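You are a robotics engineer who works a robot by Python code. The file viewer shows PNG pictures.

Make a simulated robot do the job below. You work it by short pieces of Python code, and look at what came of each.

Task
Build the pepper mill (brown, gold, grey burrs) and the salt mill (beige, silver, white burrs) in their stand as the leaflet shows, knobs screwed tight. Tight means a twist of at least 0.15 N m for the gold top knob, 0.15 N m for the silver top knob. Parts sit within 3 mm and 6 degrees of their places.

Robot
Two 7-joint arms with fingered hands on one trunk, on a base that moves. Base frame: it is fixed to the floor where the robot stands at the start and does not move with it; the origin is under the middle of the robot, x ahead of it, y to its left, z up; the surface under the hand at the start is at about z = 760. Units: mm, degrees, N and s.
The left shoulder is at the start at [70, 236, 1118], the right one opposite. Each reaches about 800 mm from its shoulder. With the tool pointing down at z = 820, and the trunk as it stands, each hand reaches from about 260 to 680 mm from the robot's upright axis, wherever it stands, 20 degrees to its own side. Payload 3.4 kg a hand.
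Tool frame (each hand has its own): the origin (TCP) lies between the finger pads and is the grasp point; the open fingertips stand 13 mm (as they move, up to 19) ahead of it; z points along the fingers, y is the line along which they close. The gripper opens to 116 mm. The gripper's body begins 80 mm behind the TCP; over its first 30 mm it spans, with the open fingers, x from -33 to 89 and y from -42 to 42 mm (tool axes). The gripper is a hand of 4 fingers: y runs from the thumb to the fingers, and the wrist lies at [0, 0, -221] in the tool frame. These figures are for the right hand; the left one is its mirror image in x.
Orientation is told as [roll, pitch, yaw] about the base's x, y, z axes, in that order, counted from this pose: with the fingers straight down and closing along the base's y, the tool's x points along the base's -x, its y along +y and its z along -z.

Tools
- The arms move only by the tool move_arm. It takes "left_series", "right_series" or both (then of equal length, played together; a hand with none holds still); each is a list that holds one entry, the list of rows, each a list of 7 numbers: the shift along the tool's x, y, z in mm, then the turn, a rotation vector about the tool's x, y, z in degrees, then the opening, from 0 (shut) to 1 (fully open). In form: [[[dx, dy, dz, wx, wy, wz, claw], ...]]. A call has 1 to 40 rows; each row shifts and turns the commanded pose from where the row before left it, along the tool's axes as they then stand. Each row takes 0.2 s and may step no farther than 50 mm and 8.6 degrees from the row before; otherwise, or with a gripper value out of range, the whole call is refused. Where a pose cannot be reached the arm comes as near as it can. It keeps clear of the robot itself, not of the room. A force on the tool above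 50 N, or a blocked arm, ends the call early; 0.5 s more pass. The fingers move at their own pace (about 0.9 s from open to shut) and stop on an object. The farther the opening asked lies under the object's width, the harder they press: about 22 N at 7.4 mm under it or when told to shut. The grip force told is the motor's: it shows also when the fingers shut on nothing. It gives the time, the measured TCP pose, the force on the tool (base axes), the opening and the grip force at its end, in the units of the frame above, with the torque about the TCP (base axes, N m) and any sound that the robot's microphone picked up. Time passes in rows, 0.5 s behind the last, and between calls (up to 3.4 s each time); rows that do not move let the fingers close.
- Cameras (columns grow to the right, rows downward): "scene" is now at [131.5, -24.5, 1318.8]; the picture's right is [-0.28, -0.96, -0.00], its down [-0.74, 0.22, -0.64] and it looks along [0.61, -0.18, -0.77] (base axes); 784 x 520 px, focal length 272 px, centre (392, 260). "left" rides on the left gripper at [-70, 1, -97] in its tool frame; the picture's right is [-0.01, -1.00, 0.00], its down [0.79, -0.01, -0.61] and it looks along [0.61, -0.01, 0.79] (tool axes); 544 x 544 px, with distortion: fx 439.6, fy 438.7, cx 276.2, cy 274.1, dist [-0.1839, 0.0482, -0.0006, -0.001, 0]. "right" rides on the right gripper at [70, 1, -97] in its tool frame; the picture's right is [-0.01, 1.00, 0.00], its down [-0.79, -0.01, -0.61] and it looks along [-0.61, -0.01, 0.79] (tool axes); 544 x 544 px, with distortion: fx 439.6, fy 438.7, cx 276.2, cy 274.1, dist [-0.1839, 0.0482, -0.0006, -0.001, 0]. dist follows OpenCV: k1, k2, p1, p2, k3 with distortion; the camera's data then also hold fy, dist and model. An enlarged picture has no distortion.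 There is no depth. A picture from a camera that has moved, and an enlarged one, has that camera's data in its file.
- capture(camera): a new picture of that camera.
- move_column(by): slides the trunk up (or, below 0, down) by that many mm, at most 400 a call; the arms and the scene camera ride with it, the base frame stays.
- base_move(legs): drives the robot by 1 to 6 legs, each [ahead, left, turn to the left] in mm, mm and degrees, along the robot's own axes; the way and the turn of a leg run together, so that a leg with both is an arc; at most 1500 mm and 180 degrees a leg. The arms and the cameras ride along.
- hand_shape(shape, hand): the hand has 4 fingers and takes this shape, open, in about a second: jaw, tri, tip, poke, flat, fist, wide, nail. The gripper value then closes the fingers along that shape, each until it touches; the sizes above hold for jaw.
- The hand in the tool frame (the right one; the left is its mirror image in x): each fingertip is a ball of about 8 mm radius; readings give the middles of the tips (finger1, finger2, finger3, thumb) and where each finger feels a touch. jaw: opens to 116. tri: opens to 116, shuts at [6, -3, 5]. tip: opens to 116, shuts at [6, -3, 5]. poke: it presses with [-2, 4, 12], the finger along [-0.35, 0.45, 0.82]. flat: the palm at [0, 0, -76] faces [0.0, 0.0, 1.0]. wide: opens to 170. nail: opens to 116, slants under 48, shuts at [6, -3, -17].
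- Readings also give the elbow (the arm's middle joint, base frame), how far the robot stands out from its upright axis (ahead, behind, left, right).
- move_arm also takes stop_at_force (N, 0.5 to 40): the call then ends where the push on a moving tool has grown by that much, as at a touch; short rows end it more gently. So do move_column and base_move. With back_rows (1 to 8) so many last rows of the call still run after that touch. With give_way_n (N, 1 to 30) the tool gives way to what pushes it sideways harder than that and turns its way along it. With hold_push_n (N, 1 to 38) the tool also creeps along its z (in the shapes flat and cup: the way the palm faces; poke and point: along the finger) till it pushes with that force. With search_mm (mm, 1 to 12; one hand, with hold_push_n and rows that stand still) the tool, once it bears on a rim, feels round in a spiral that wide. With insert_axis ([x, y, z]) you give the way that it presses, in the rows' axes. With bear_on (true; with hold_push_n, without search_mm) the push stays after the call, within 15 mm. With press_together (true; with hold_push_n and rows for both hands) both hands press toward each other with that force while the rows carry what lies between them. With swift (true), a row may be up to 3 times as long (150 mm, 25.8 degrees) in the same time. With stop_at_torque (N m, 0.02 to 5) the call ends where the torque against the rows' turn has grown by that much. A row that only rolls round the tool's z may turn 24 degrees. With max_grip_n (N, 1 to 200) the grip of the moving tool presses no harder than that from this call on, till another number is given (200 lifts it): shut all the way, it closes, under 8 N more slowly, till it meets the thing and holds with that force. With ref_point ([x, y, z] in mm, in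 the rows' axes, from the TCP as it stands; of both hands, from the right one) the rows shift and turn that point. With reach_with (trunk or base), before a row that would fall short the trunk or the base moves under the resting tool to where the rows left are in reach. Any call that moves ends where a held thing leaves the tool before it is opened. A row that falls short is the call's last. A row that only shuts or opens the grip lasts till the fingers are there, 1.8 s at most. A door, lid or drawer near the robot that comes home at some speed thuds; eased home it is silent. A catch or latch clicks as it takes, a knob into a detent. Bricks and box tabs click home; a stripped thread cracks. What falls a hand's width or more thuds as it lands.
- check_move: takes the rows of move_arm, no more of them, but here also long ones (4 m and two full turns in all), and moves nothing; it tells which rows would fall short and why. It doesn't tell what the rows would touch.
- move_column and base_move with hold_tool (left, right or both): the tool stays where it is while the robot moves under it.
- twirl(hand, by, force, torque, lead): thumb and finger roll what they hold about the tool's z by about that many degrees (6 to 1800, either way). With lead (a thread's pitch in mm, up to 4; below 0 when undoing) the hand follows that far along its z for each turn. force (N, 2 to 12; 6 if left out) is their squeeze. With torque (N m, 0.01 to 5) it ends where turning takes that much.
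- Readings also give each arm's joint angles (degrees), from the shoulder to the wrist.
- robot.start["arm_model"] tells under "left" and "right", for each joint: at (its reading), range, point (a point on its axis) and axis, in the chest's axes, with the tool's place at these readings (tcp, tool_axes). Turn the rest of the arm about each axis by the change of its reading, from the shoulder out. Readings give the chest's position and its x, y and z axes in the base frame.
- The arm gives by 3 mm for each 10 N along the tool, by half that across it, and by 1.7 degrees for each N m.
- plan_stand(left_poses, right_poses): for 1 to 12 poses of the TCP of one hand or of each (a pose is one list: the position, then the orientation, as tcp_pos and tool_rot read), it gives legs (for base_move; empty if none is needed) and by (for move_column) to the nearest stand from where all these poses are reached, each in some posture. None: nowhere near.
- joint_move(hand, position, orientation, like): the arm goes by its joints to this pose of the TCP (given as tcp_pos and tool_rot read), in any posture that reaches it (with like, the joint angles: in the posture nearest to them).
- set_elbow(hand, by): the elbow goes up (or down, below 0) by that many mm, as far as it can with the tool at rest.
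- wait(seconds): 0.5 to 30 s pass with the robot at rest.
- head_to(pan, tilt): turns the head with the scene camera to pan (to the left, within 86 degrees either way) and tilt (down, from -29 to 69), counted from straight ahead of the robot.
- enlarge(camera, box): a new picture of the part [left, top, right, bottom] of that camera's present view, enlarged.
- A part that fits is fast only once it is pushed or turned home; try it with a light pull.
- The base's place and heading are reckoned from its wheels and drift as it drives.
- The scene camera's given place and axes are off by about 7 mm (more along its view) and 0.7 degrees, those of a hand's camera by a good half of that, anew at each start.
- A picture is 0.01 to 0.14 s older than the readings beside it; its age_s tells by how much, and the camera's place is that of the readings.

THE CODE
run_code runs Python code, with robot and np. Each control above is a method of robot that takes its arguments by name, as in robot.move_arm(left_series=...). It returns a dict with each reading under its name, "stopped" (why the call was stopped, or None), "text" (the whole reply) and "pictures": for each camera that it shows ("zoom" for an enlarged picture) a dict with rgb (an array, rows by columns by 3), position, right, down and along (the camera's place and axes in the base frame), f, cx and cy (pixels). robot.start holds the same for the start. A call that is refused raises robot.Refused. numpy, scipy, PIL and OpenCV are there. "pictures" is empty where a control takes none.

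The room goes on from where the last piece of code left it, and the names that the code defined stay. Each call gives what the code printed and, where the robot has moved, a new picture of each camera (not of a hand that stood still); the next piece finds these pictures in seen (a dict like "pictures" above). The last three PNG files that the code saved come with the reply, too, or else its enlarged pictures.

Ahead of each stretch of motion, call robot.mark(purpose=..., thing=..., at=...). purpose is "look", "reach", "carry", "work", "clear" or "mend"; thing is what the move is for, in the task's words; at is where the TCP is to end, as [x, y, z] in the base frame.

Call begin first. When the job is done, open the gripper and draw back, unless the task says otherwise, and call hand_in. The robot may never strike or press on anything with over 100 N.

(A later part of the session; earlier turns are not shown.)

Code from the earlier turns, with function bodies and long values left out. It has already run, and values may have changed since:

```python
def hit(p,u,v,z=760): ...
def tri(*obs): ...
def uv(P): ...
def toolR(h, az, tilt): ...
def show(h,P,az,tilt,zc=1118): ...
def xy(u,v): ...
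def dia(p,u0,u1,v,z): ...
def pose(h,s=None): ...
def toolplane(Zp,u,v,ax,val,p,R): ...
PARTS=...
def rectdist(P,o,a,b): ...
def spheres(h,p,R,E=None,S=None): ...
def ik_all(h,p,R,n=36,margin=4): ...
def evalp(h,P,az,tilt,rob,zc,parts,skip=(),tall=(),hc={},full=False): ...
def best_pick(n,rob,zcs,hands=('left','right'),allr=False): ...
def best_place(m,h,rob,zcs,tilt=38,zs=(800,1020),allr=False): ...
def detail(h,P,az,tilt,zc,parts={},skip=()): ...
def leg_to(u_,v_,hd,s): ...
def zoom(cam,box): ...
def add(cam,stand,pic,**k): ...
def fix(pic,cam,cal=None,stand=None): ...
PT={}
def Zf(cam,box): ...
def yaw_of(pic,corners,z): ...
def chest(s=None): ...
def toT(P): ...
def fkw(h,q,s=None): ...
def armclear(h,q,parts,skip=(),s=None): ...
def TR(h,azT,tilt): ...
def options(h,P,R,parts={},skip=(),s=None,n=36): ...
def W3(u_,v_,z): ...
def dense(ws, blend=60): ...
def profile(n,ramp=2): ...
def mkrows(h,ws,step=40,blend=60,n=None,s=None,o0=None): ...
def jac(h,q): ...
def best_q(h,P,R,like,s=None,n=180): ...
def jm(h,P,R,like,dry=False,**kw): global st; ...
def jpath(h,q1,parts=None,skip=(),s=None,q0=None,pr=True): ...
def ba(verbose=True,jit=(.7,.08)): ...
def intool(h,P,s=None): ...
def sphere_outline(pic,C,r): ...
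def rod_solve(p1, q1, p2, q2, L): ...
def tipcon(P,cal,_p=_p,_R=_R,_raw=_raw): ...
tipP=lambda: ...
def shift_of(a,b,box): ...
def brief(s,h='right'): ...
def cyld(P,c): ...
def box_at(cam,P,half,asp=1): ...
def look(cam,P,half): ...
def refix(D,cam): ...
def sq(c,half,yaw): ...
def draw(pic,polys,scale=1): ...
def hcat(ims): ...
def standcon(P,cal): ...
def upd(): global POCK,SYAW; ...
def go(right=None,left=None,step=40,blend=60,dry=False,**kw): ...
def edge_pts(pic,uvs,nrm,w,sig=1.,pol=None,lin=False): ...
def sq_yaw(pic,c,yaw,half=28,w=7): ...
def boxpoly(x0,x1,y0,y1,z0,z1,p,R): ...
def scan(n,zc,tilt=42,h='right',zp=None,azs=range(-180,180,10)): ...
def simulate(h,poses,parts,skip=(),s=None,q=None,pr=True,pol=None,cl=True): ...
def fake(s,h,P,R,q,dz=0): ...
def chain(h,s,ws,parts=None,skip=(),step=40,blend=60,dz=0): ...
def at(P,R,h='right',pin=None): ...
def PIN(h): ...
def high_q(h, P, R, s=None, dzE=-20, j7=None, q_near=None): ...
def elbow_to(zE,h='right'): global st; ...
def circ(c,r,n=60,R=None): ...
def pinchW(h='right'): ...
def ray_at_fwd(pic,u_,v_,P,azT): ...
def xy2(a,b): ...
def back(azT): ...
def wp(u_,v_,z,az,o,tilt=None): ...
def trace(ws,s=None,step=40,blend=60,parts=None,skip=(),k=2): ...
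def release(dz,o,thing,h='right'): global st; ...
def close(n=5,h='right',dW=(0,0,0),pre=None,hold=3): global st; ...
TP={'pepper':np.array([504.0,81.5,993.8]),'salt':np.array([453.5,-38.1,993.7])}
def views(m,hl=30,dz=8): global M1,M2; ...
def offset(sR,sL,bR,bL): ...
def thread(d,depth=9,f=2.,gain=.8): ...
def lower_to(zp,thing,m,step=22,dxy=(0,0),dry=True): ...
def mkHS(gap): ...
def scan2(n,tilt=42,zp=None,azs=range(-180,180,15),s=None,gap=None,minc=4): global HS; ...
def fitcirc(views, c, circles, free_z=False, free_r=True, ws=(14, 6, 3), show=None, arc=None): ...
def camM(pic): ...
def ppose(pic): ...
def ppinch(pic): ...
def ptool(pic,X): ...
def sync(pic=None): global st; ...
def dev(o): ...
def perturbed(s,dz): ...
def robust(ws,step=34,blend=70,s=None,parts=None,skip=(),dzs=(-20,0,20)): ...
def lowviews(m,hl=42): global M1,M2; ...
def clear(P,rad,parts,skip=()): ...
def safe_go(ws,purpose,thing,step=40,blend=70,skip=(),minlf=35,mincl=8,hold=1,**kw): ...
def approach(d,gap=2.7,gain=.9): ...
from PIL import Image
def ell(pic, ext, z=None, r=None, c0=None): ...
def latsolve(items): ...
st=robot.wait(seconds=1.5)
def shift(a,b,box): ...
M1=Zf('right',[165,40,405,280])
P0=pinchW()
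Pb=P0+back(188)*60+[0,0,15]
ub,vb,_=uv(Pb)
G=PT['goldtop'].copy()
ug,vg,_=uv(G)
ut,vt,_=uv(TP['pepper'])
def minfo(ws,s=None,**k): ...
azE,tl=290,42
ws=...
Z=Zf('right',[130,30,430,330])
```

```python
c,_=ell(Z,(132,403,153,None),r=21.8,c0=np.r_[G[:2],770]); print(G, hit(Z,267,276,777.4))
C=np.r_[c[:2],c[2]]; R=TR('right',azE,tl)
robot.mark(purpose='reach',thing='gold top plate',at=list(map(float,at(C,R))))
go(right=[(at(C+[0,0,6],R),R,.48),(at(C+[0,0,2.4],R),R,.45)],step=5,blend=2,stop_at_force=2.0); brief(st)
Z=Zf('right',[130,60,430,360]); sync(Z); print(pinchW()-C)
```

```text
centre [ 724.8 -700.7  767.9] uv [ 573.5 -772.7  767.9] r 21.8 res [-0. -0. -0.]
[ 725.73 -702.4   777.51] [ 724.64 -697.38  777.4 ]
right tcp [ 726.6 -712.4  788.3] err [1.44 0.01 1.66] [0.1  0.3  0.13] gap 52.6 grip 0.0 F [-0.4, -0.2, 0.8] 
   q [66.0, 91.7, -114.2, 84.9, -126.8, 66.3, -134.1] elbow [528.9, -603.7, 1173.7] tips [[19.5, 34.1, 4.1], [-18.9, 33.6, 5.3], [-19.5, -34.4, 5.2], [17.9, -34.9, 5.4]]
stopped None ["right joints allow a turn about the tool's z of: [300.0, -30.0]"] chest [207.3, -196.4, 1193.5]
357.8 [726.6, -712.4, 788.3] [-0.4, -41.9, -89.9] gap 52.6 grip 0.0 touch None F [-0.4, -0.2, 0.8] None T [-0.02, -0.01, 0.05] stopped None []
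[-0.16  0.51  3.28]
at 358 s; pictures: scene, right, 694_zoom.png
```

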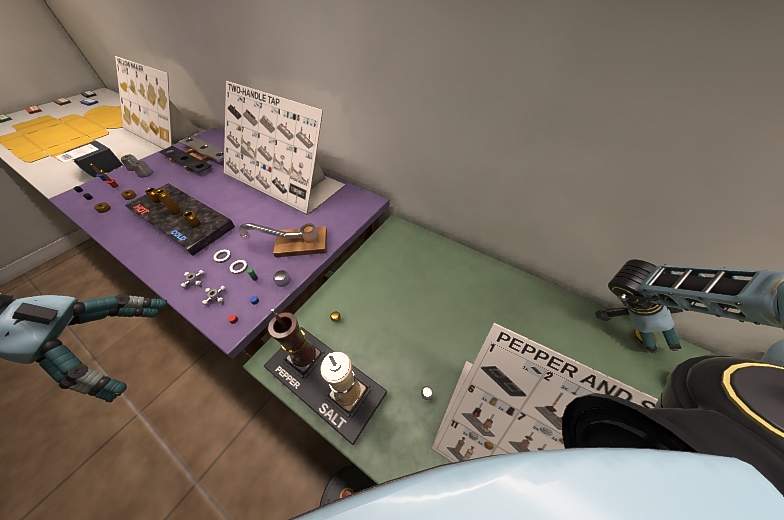

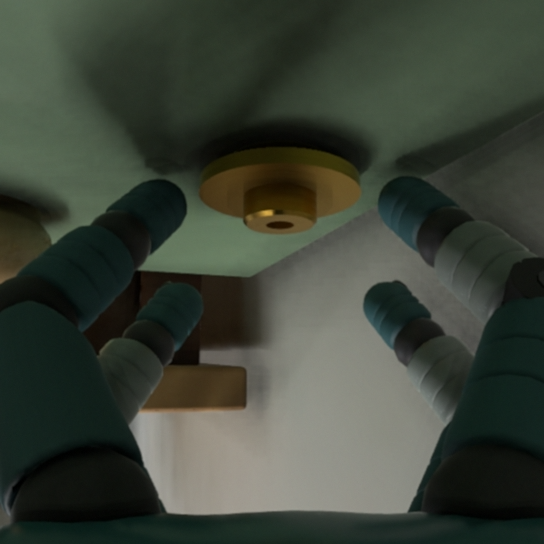

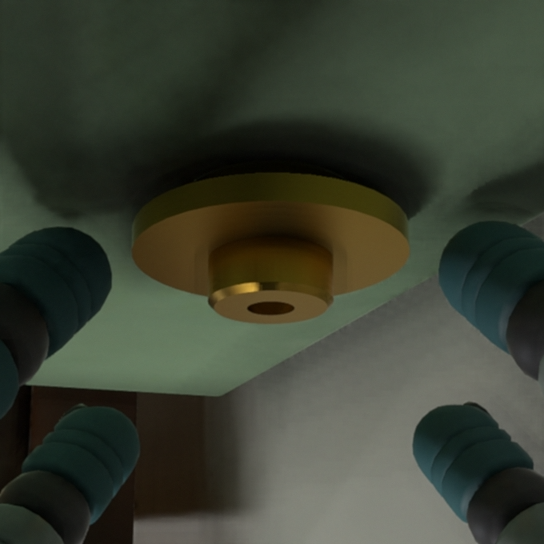

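```python
c,_=ell(Z,(131,411,200,None),r=21.9,c0=np.r_[G[:2],770])
off=c[:2]-pinchW()[:2]; print('off',off,'rim top above pinch',c[2]-pinchW()[2], 'tool',np.round(pose('right')[1].T@np.r_[off,0],2))
p,R=pose('right')
go(right=[(p+np.r_[off*.7,c[2]-pinchW()[2]-0.6],R,.43)],step=0.9,blend=0.1,stop_at_force=1.5); brief(st)
Z=Zf('right',[130,60,430,360]); sync(Z); print(pinchW()-c)
```

```text
centre [ 723.9 -700.2  768.3] uv [ 572.5 -772.5  768.3] r 21.9 res [-0. -0. -0.]
off [-0.76  0.07] rim top above pinch -2.9290921294705186 tool [ 0.05 -0.76 -0.04]
right tcp [ 727.7 -712.1  785. ] err [ 3.19 -0.23  1.02] [ 0.08  0.23 -0.01] gap 50.1 grip 0.0 F [0.2, 0.8, 0.1] 
   q [65.7, 91.5, -114.3, 84.7, -126.8, 65.9, -133.9] elbow [526.0, -603.6, 1176.6] tips [[19.4, 32.6, 5.5], [-18.5, 33.0, 4.7], [-19.5, -34.4, 5.2], [16.9, -33.5, 4.8]]
stopped stopped in row 6 (right hand): the force on the tool changed by as much as was asked; the commanded pose now lies on the row's line, as far along as the tool got ["right joints allow a turn about the tool's z of: [300.0, -30.0]", "stopped in row 6 (right hand): the force on the tool changed by as much as was asked; the commanded pose now lies on the row's line, as far along as the tool got"] chest [207.4, -196.5, 1193.5]
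359.5 [727.7, -712.1, 785.0] [-0.4, -41.9, -89.9] gap 50.1 grip 0.0 touch None F [0.2, 0.8, 0.1] None T [0.01, 0.02, -0.01] stopped stopped in row 6 (right hand): the force on the tool changed by as much as was asked; the commanded pose now lies on the row's line, as far along as the tool got ["stopped in row 6 (right hand): the force on the tool changed by as much as was asked; the commanded pose now lies on the row's line, as far along as the tool got"]
[ 0.53 -1.76  2.31]
at 360 s; pictures: scene, 697_zoom.png
```

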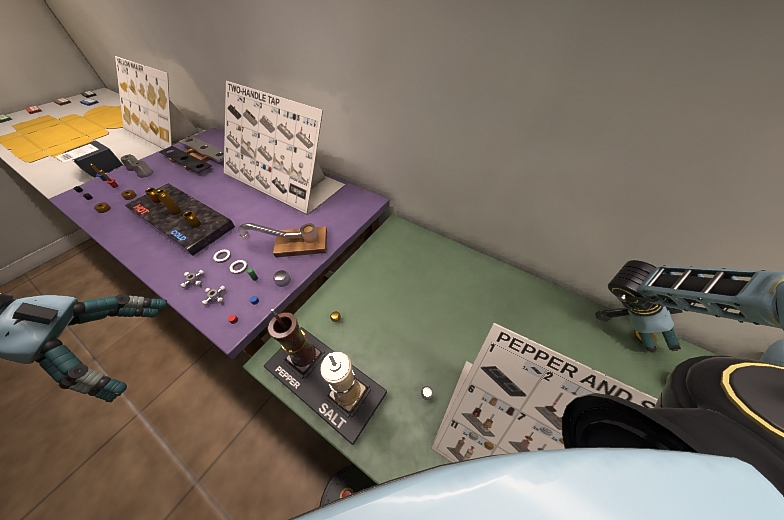

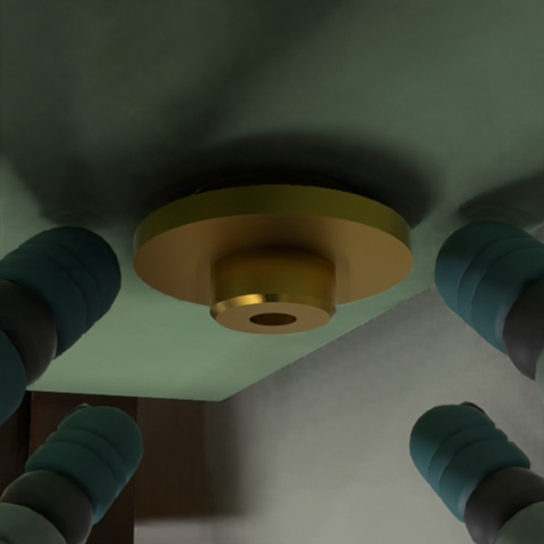

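```python
close(5,dW=(-0.3,0,-0.5),hold=8)
Z=Zf('right',[130,60,430,360]); sync(Z); print(pinchW()-c)
```

```text
362.4 [727.8, -712.0, 784.9] [-0.3, -41.9, -90.1] gap 23.6 grip 2.8 touch [[19.7, 25.7, 6.4], None, None, [18.5, -20.0, 5.7]] F [0.3, -0.2, 1.5] [0.22, 0.33, 1.24] T [0.02, -0.06, 0.0] stopped None []
[[18.3, 28.6, 5.1], [-19.4, 7.6, 3.8], [-19.1, -5.8, 5.4], [17.4, -25.3, 5.2]]
[ 0.55 -1.66  2.13]
at 362 s; pictures: scene, right, 700_zoom.png
```

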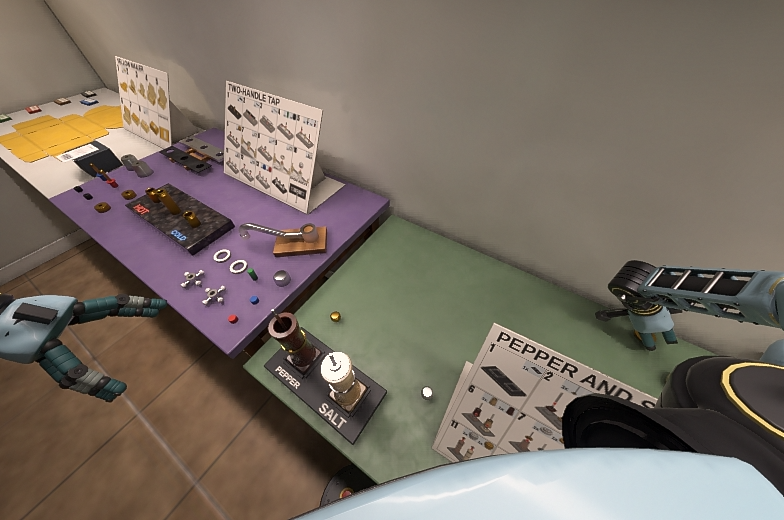

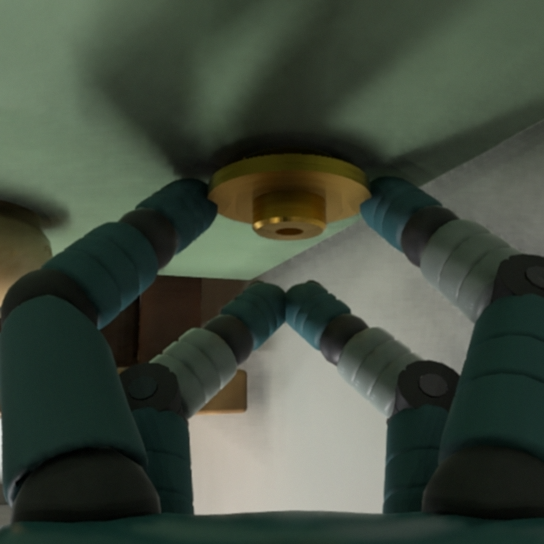

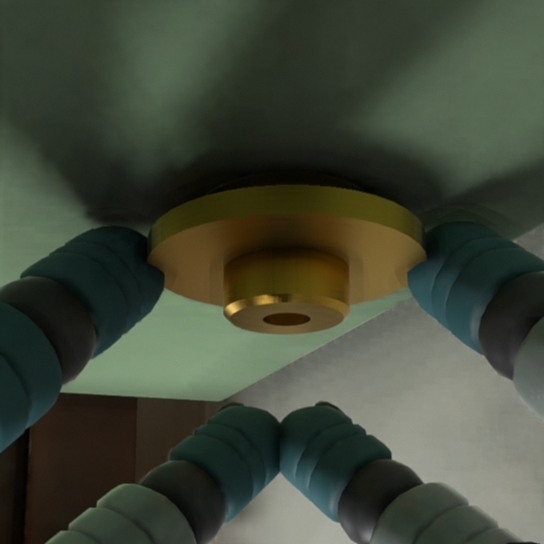

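```python
p,R=pose('right'); Zb=Z
robot.mark(purpose='carry',thing='gold top plate',at=list(map(float,p+[0,0,22])))
rows=[list(map(float,R.T@np.array([0,0,dz])))+[0,0,0,0.0] for dz in (2,4,7,9)]
st=robot.move_arm(right_series=[rows]); brief(st)
Z=Zf('right',[130,60,430,360]); sync(Z); print(shift(Zb,Z,(215,240,360,340)))
```

```text
363.8 [727.0, -711.4, 806.3] [-0.4, -41.9, -90.0] gap 23.7 grip 2.9 touch [[19.2, 23.6, 5.6], None, None, [18.8, -20.4, 4.2]] F [0.7, -0.8, 0.3] None T [-0.01, 0.01, 0.01] stopped None []
(np.float32(-2.02), np.float32(-1.74), 0.948)
at 364 s; pictures: scene, right, 703_zoom.png
```

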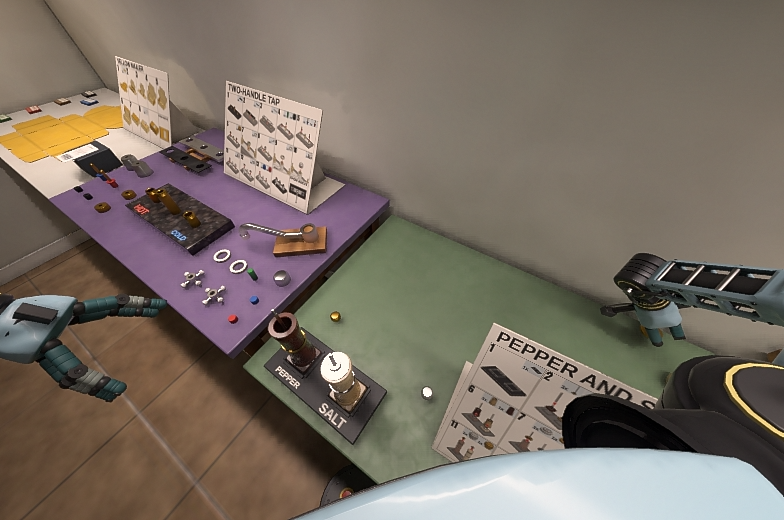

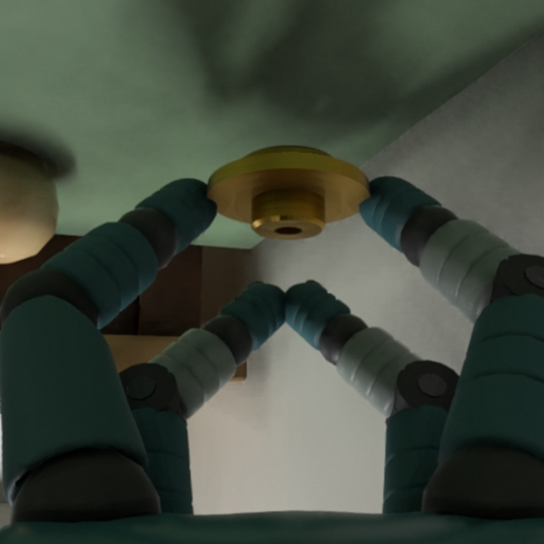

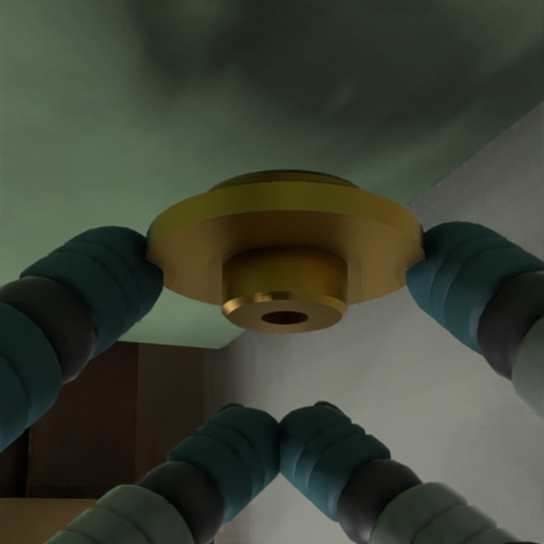

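```python
PARTS.pop('goldtop',None)
wsb=[wp(ug-40,vg+60,815,azE-12,0,tl),wp(480,-600,820,252,0,38),wp(420,-450,835,205,0,37),wp(320,-260,940,178,0,40),wp(180,-140,1022,170,0,tl),wp(ut,vt,1014.5,170,0,tl)]
safe_go(wsb,'carry','gold top plate',step=29,blend=70); brief(st)
M1=Zf('right',[165,40,405,280]); sync(M1); M2=look('left',TP['pepper']+[0,0,12],42); print(pinchW(),TP['pepper'])
```

```text
right 38 rows; min clear 22 wall row 0 leaflet 93 maxerr 0.3 end q [ 90.  19. -89.  89. -56.  65.  32.] elbow [ 356. -419. 1193.] min mg 16
right tcp [ 549.6   49.7 1033. ] err [ 54.59 -35.65   2.19] [-0.61  0.13  0.13] gap 10.3 grip 0.0 F [0.1, -0.4, -0.7] 
   q [88.3, 26.2, -86.5, 88.6, -54.7, 72.3, 26.3] elbow [649.9, -329.4, 1184.8] tips [[19.4, 19.8, 4.6], [-18.9, 6.6, 5.6], [-19.0, -6.7, 6.3], [18.8, -17.7, 5.4]]
stopped stopped in row 37 (right hand): the held thing left the tool; the commanded pose is now the measured one ["right joints allow a turn about the tool's z of: [190.0, -200.0]", 'heard: thud', 'stopped in row 37 (right hand): the held thing left the tool; the commanded pose is now the measured one'] chest [208.5, -195.8, 1192.0]
371.4 [549.6, 49.7, 1033.0] [0.8, -41.8, 149.3] gap 10.3 grip 0.0 touch None F [0.1, -0.4, -0.7] None T [0.03, 0.02, 0.0] stopped stopped in row 37 (right hand): the held thing left the tool; the commanded pose is now the measured one ['heard: thud', 'stopped in row 37 (right hand): the held thing left the tool; the commanded pose is now the measured one']
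[ 559.93   43.15 1017.43] [505.3  79.8 993.3]
at 372 s; pictures: scene, right, 707_zoom.png, 709_zoom.png
```

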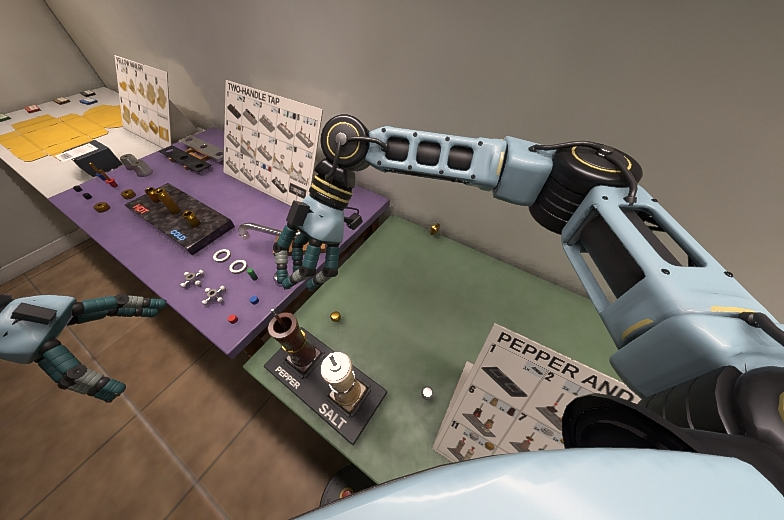

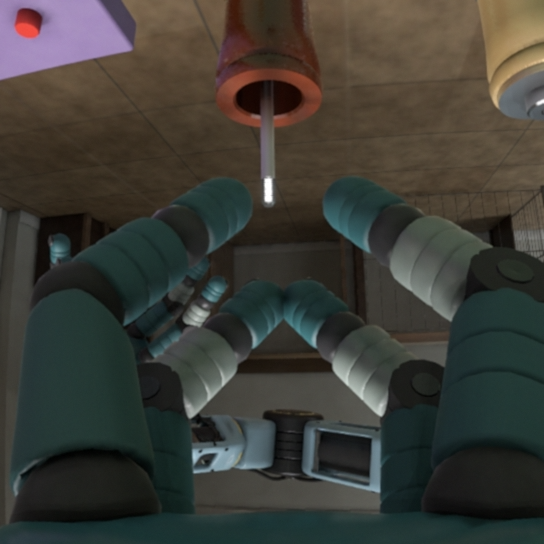

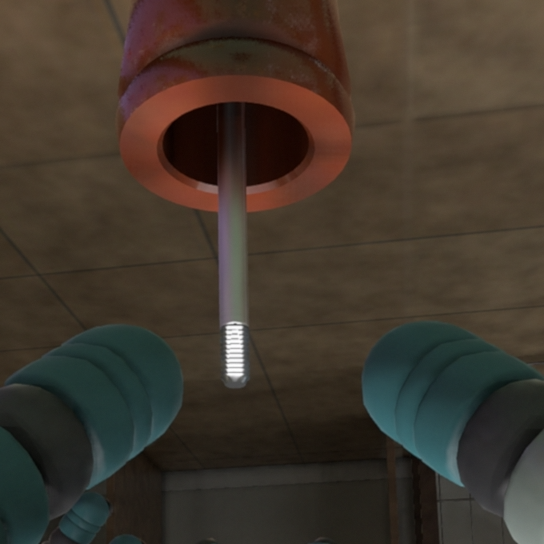

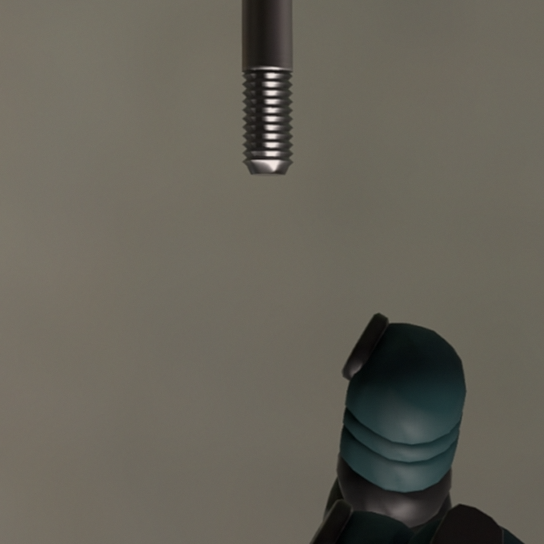

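```python
S1=Zf('scene',[395,200,475,253])
S=robot.capture(camera='scene')['pictures']['scene']
Image.fromarray(S['rgb']).save('s.png'); Image.fromarray(S1['rgb']).save('s1.png')
print(uv(hit(S1,392,260,775)))
```

```text
[ 640.17 -171.93  775.  ]
at 372 s; pictures: s.png, s1.png
```

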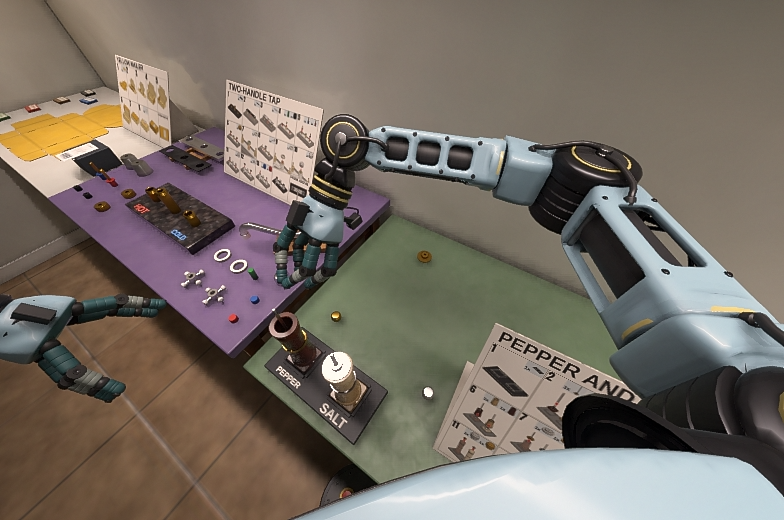

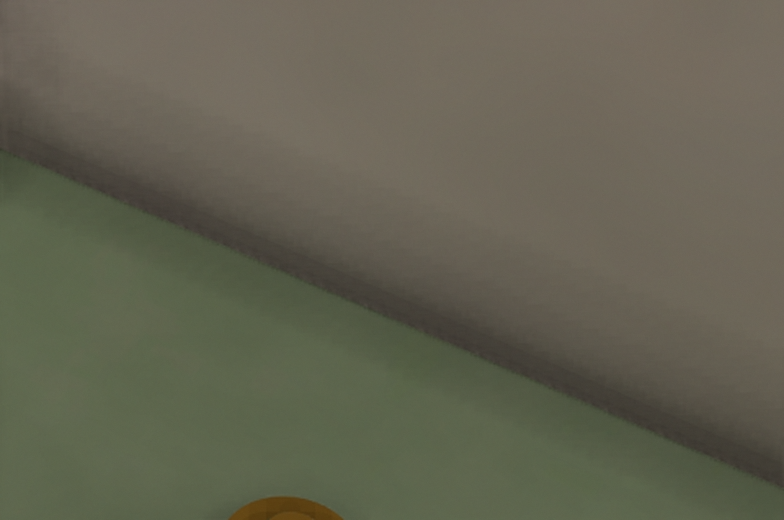

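```python
S1=Zf('scene',[400,240,448,272])
S=robot.capture(camera='scene')['pictures']['scene']
Pg=hit(S,424,256,772); print(Pg,uv(Pg))
L1=look('left',Pg,24)
```

```text
[ 868.03 -133.85  772.  ] [ 511.18 -191.39  772.  ]
at 372 s; pictures: 713_zoom.png, 716_zoom.png
```

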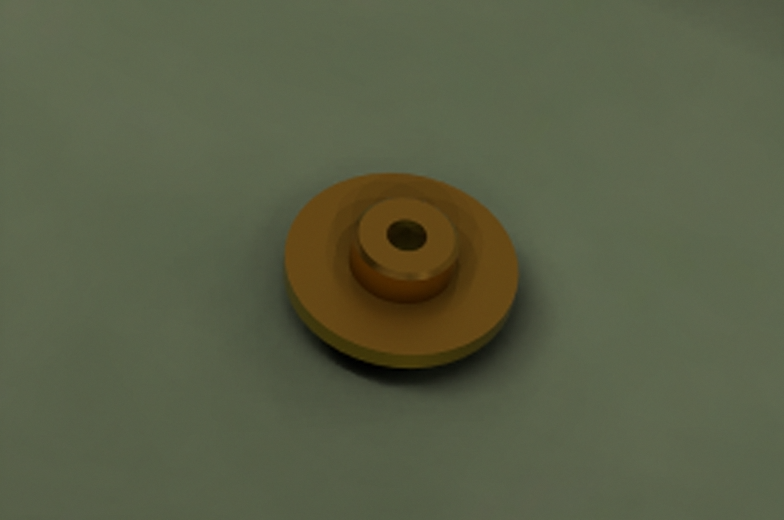

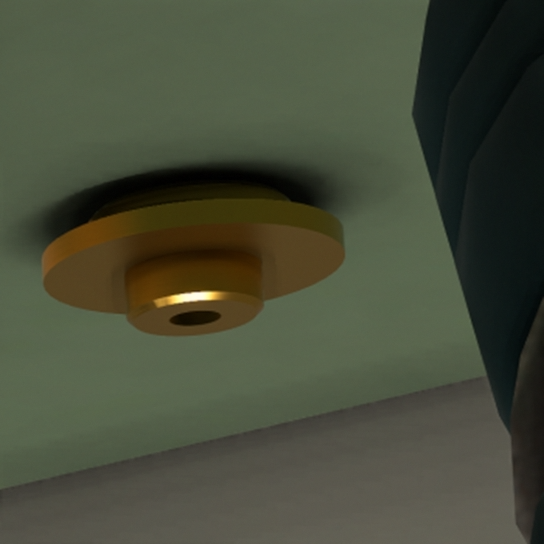

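```python
X,res=tri((S1,406.5,235),(L1,195,318)); print(X,res,uv(X))
ell(S1,(285,519,172,355),z=769.7,c0=X)
G=X.copy(); ug,vg,_=uv(G)
PARTS['goldtop']=(ug,vg,22,17.5); PT['goldtop']=G
P4=np.array([0,0,4.8])
def wp4(u_,v_,z,az,o,tilt=0):
    R=TR('right',az,tilt); return (at(W3(u_,v_,z),R,pin=P4),R,o)
ut,vt,_=uv(TP['pepper'])
for azE in (110,140,170):
    ws=[wp4(330,-165,960,(170+azE)/2,.4,22),wp4(ug-15,vg,860,azE,.5,4),wp4(ug,vg,790,azE,.5,0)]
    print(azE); r=chain('right',st,ws)
    r2=chain('right',r,[wp4(ug,vg,769,azE,.45)],skip=('goldtop',))
    r3=chain('right',r2,[wp4(ug-10,vg,795,azE,0),wp4(330,-150,830,(azE+170)/2,0),wp4(200,-125,990,170,0),wp4(ut,vt,1014,170,0)],skip=('goldtop',),step=28)
    r4=chain('right',r3,[wp4(ut,vt,948,170,0)],skip=('goldtop','pepshaft','pepbody'))
```

```text
[ 864.52 -144.4   777.5 ] [1.5, 1.5] [ 511.55 -202.5   777.5 ]
centre [ 866.4 -143.7  769.7] uv [ 513.  -201.2  769.7] r 22.19 res [-1.2  1.2  1.6 -1.6]
110
right 15 rows; min clear 13 goldtop row 14 leaflet 75 maxerr 0.3 end q [  78.   24. -108.   40.  -79.   67.   45.] elbow [ 367. -446. 1130.] min mg 38
right 1 rows; min clear 64 leaflet row 0 leaflet 64 maxerr 0.1 end q [  75.   21. -108.   34.  -78.   66.   42.] elbow [ 356. -436. 1116.] min mg 32
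right 22 rows; min clear 25 pepshaft row 19 leaflet 68 maxerr 0.3 end q [105.  -1. -96.  84. -75.  85.  53.] elbow [ 283. -358. 1258.] min mg 22
right 2 rows; min clear 54 saltbody row 1 leaflet 134 maxerr 0.0 end q [  99.   -2. -102.   84.  -80.   79.   54.] elbow [ 283. -352. 1228.] min mg 21
140
right 15 rows; min clear 13 goldtop row 14 leaflet 73 maxerr 0.2 end q [  77.   24. -106.   40.  -81.   68.   15.] elbow [ 367. -447. 1128.] min mg 38
right 1 rows; min clear 60 wall row 0 leaflet 62 maxerr 0.1 end q [  74.   21. -106.   34.  -80.   66.   12.] elbow [ 356. -437. 1114.] min mg 32
right 22 rows; min clear 25 pepshaft row 19 leaflet 67 maxerr 0.3 end q [103.  -1. -95.  84. -76.  86.  53.] elbow [ 284. -358. 1253.] min mg 22
right 2 rows; min clear 54 saltbody row 1 leaflet 132 maxerr 0.0 end q [  98.   -2. -101.   84.  -81.   80.   54.] elbow [ 285. -352. 1224.] min mg 21
170
right 15 rows; min clear 13 goldtop row 14 leaflet 72 maxerr 0.2 end q [  77.   24. -104.   40.  -83.   68.  -15.] elbow [ 367. -448. 1125.] min mg 33
right 1 rows; min clear 50 wall row 0 leaflet 61 maxerr 0.1 end q [  74.   21. -103.   34.  -83.   67.  -18.] elbow [ 356. -438. 1112.] min mg 32
right 22 rows; min clear 25 pepshaft row 19 leaflet 65 maxerr 0.3 end q [102.  -1. -94.  84. -78.  87.  53.] elbow [ 285. -357. 1248.] min mg 22
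right 2 rows; min clear 54 saltbody row 1 leaflet 129 maxerr 0.0 end q [ 96.  -2. -99.  84. -83.  81.  54.] elbow [ 286. -352. 1218.] min mg 21
at 372 s; pictures: none, as the robot has not moved
```

```python
azE=165
ws=[wp4(330,-165,960,168,.4,22),wp4(ug-15,vg,860,azE,.5,4),wp4(ug,vg,792,azE,.5,0)]
safe_go(ws,'mend','gold top plate'); brief(st)
Z=Zf('right',[110,60,450,400]); sync(Z)
def p4W():
    p,R=pose('right'); return p+R@P4
print(p4W(),uv(p4W()))
S1=look('scene',G-[0,0,8],24); L1=look('left',G-[0,0,5],36)
```

```text
right 15 rows; min clear 14 goldtop row 14 leaflet 73 maxerr 0.2 end q [  77.   25. -104.   41.  -83.   68.  -10.] elbow [ 368. -449. 1127.] min mg 34
right tcp [ 865.9 -143.2  797.8] err [1.38 1.2  1.  ] [ 0.13 -0.34  0.1 ] gap 57.8 grip 0.0 F [-0.2, -0.3, 0.0] 
   q [77.0, 25.5, -103.5, 42.6, -84.1, 68.0, -8.6] elbow [643.4, -328.3, 1131.4] tips [[19.5, 35.5, 5.3], [-18.7, 36.6, 4.1], [-18.6, -37.2, 4.6], [18.0, -37.3, 4.4]]
stopped None ["right joints allow a turn about the tool's z of: [180.0, -160.0]"] chest [208.1, -193.6, 1193.3]
376.0 [865.9, -143.2, 797.8] [-0.3, 0.2, 144.8] gap 57.8 grip 0.0 touch None F [-0.2, -0.3, 0.0] None T [0.0, 0.02, 0.01] stopped None []
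[ 864.03 -142.27  794.11] [ 510.35 -200.68  794.11]
at 376 s; pictures: scene, right, 719_zoom.png, 721_zoom.png, 723_zoom.png
```

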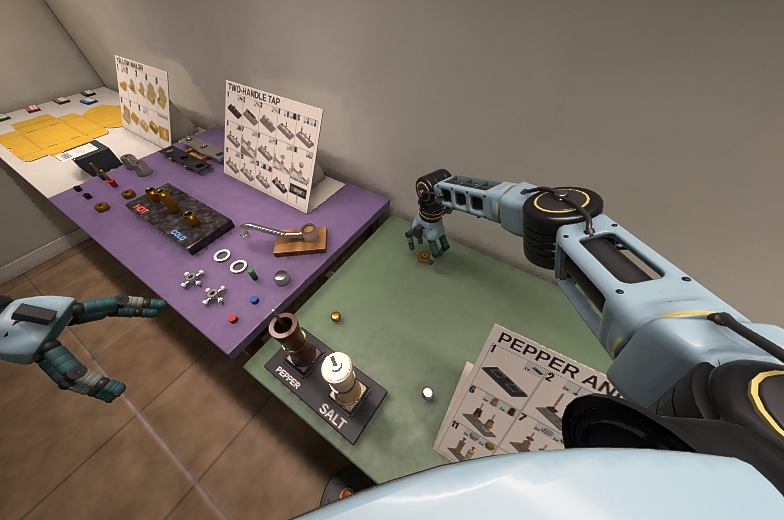

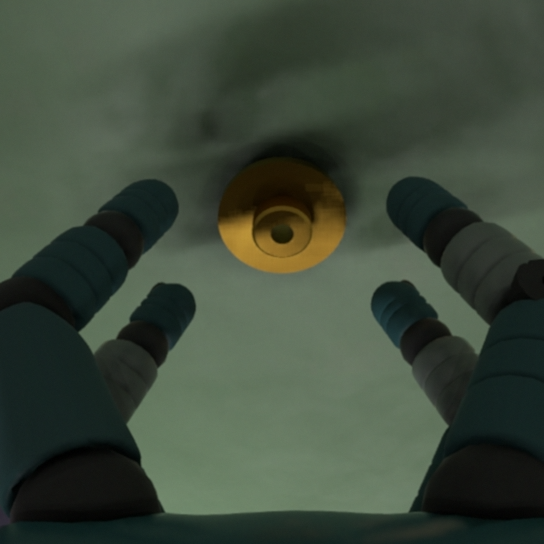

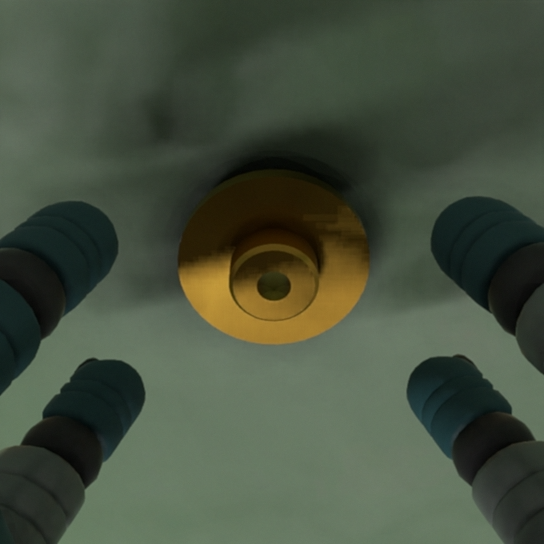

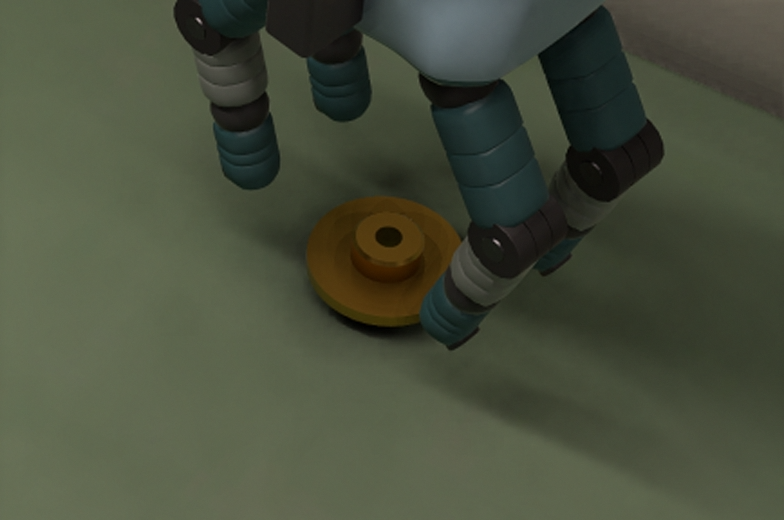

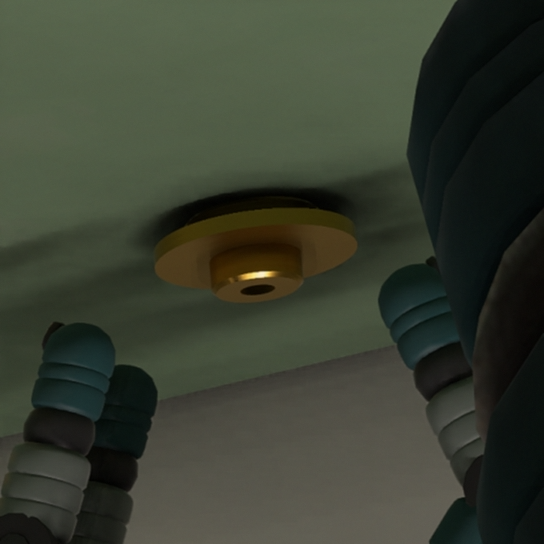

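```python
X,res=tri((Z,274,286),(S1,388.5,236.5),(L1,257,290)); print(X,res)
c,_=ell(Z,(178,370,175,345),r=22.0,c0=X); c1,_=ell(Z,(178,370,175,345),z=769.7,c0=X)
C=np.r_[(c1[:2]+X[:2])/2,769.0]; R=TR('right',azE,0); print(C)
robot.mark(purpose='mend',thing='gold top plate',at=list(map(float,at(C,R,pin=P4))))
go(right=[(at(C+[0,0,8],R,pin=P4),R,.46),(at(C+[0,0,2.5],R,pin=P4),R,.42)],step=5,blend=2,stop_at_force=2.0); brief(st)
Z=Zf('right',[150,110,420,380]); sync(Z); print(p4W()-C)
```

```text
[ 863.79 -143.54  777.55] [1.7, 1.4, 2.5]
centre [ 864.8 -142.2  770. ] uv [ 511.  -200.3  770. ] r 22.0 res [-0.7  0.7  0.7 -0.9]
centre [ 864.6 -142.1  769.7] uv [ 510.8 -200.3  769.7] r 22.06 res [-0.7  0.7  0.7 -0.9]
[ 864.21 -142.8   769.  ]
right tcp [ 865.3 -143.3  775.6] err [ 1.09 -0.5  -0.7 ] [ 0.11 -0.2   0.1 ] gap 48.5 grip 0.0 F [-0.8, -0.3, -0.4] 
   q [74.1, 22.5, -103.0, 36.5, -83.5, 66.5, -11.5] elbow [637.6, -317.3, 1115.7] tips [[19.1, 32.6, 4.4], [-19.1, 32.6, 4.9], [-19.0, -31.2, 5.4], [18.0, -33.3, 4.8]]
stopped None ["right joints allow a turn about the tool's z of: [180.0, -160.0]"] chest [208.1, -193.6, 1193.3]
378.4 [865.3, -143.3, 775.6] [-0.2, 0.1, 144.8] gap 48.5 grip 0.0 touch None F [-0.8, -0.3, -0.4] None T [0.02, -0.02, 0.04] stopped None []
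[-0.12 -1.46  2.92]
at 378 s; pictures: scene, right, 726_zoom.png
```

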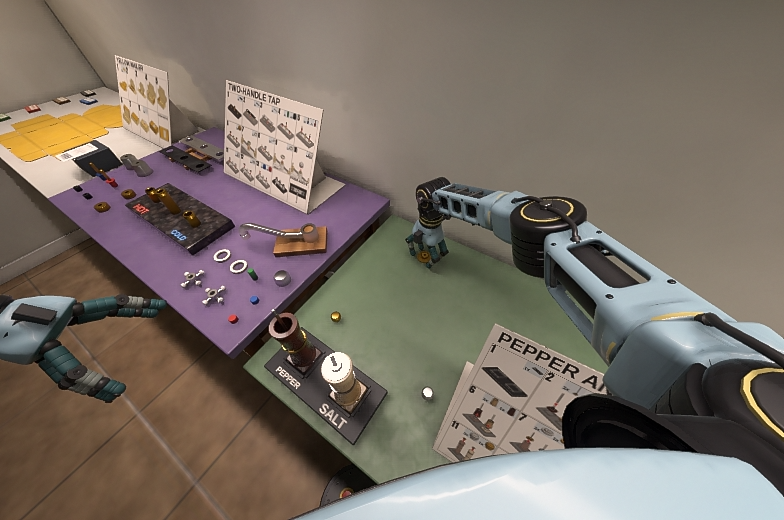

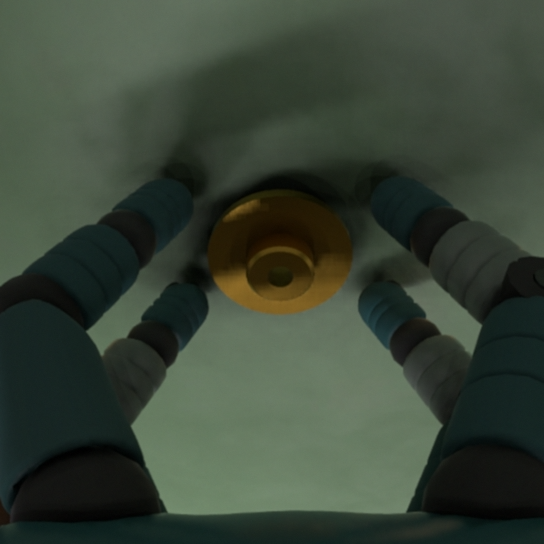

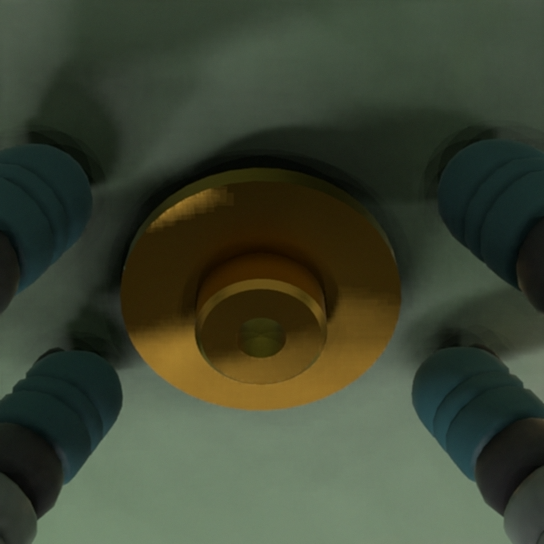

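```python
c,_=ell(Z,(121,402,181,411),r=22.0,c0=X)
p,R=pose('right'); ct=R.T@(c-p); print('plate top centre in tool',np.round(ct,2))
off=R@np.array([ct[0]+0.2,ct[1]+0.2,0]); 
go(right=[(p+np.r_[off[:2]*.7,-(ct[2]-4.8)-2.0],R,.38)],step=0.9,blend=0.1,stop_at_force=1.5); brief(st)
Z=Zf('right',[150,110,420,380]); sync(Z); print(p4W()-c)
```

```text
centre [ 864.1 -142.8  769. ] uv [ 510.6 -201.2  769. ] r 22.0 res [-0.2  0.2  0.2 -0.3]
plate top centre in tool [-0.87 -1.17  7.74]
right tcp [ 866.4 -144.3  773.7] err [ 2.3  -0.86  1.92] [ 0.05 -0.21  0.12] gap 46.1 grip 0.0 F [0.4, -0.3, 0.5] 
   q [73.7, 21.7, -102.9, 34.9, -83.3, 66.5, -12.3] elbow [636.9, -315.3, 1111.8] tips [[19.8, 31.3, 5.0], [-19.0, 32.1, 5.5], [-18.7, -30.8, 5.5], [17.3, -30.4, 3.8]]
stopped stopped in row 6 (right hand): the force on the tool changed by as much as was asked; the commanded pose now lies on the row's line, as far along as the tool got ["right joints allow a turn about the tool's z of: [180.0, -160.0]", "stopped in row 6 (right hand): the force on the tool changed by as much as was asked; the commanded pose now lies on the row's line, as far along as the tool got"] chest [208.1, -193.6, 1193.3]
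380.4 [866.4, -144.3, 773.7] [-0.1, 0.2, 144.8] gap 46.1 grip 0.0 touch None F [0.4, -0.3, 0.5] None T [0.01, -0.01, -0.01] stopped stopped in row 6 (right hand): the force on the tool changed by as much as was asked; the commanded pose now lies on the row's line, as far along as the tool got ["stopped in row 6 (right hand): the force on the tool changed by as much as was asked; the commanded pose now lies on the row's line, as far along as the tool got"]
[ 1.12 -1.12  0.16]
at 380 s; pictures: scene, 729_zoom.png
```

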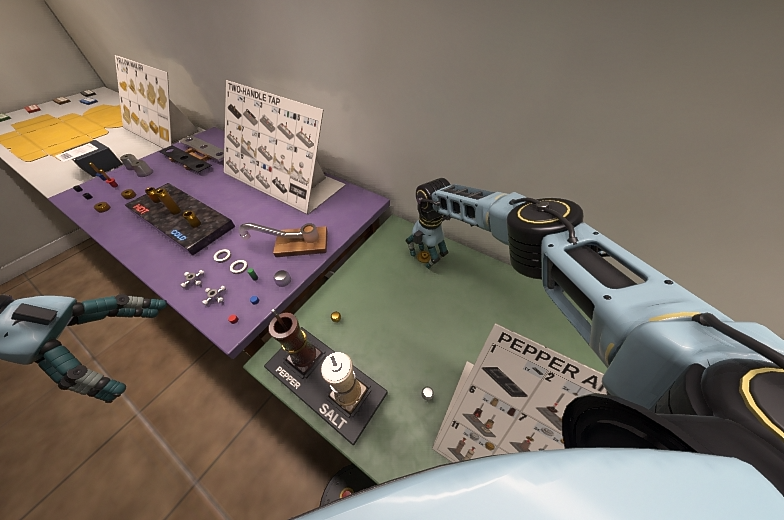

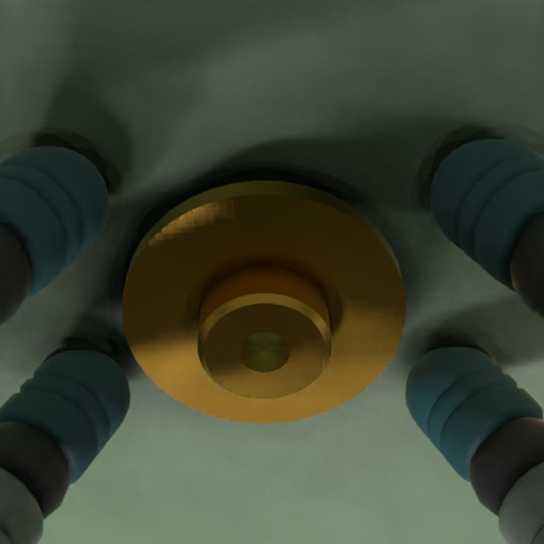

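```python
c,_=ell(Z,(122,406,194,424),r=22.0,c0=X)
p,R=pose('right'); ct=R.T@(c-p); print('plate top centre in tool',np.round(ct,2))
close(7,dW=(0,0,-0.3),hold=8)
Z=Zf('right',[150,110,420,380]); sync(Z)
```

```text
centre [ 864.3 -142.3  768.6] uv [ 510.6 -200.6  768.6] r 22.0 res [-0.3  0.3  0.3 -0.4]
plate top centre in tool [-1.64 -0.8   5.33]
382.5 [866.7, -143.5, 772.9] [-0.1, 0.2, 144.7] gap 26.0 grip 6.9 touch [[15.1, 14.2, 4.0], [-14.8, 18.4, 5.8], [-15.3, -17.0, 4.4], [14.0, -14.6, 4.1]] F [0.2, 0.2, 1.6] [-0.1, 0.23, 1.96] T [0.03, 0.01, -0.07] stopped None []
[[18.9, 18.7, 4.0], [-19.3, 20.7, 4.0], [-18.1, -21.8, 3.9], [19.4, -18.7, 4.1]]
at 383 s; pictures: scene, right, 732_zoom.png
```

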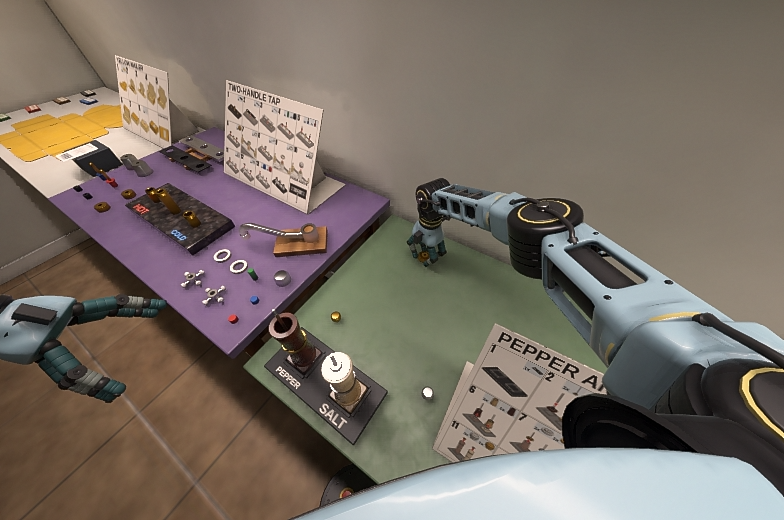

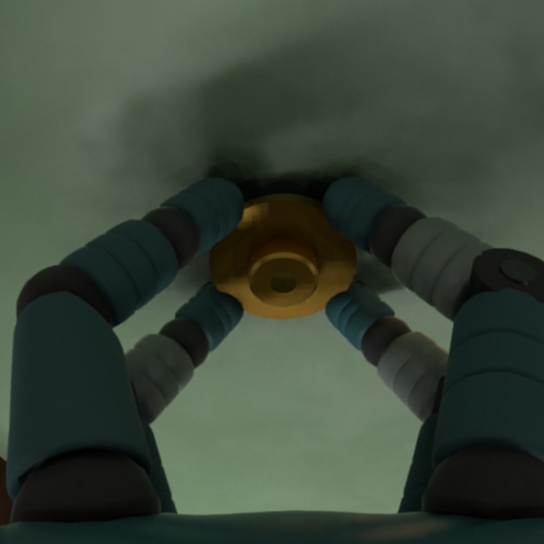

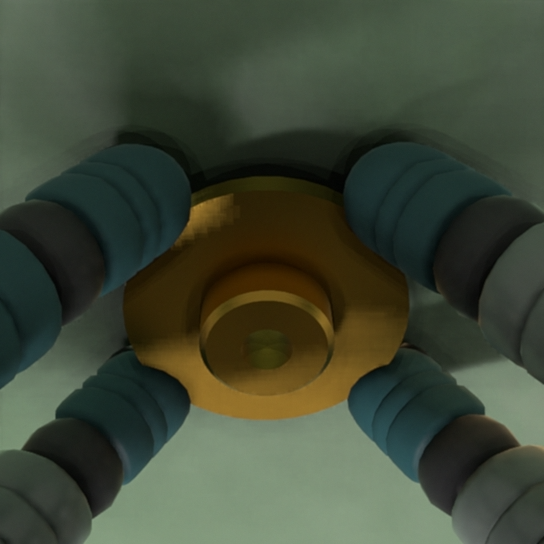

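```python
p,R=pose('right'); Zb=Z
robot.mark(purpose='mend',thing='gold top plate',at=list(map(float,p+[0,0,22])))
rows=[list(map(float,R.T@np.array([0,0,dz])))+[0,0,0,0.0] for dz in (2,4,7,9)]
st=robot.move_arm(right_series=[rows]); brief(st); print(st['right_fingertips'])
Z=Zf('right',[150,110,420,380]); sync(Z); print(shift(Zb,Z,(195,260,340,400)))
```

```text
383.8 [864.4, -143.5, 795.9] [-0.2, 0.2, 144.8] gap 25.8 grip 7.1 touch [[14.7, 14.3, 4.0], [-14.9, 17.0, 4.0], [-14.6, -16.5, 4.1], [14.3, -15.1, 3.7]] F [-0.3, 0.6, -0.2] None T [0.01, -0.01, 0.0] stopped None []
[[18.9, 18.7, 4.0], [-19.3, 20.7, 4.0], [-18.1, -21.8, 3.9], [18.8, -18.6, 4.1]]
(np.float32(0.76), np.float32(0.33), 0.991)
at 384 s; pictures: scene, right, 735_zoom.png
```

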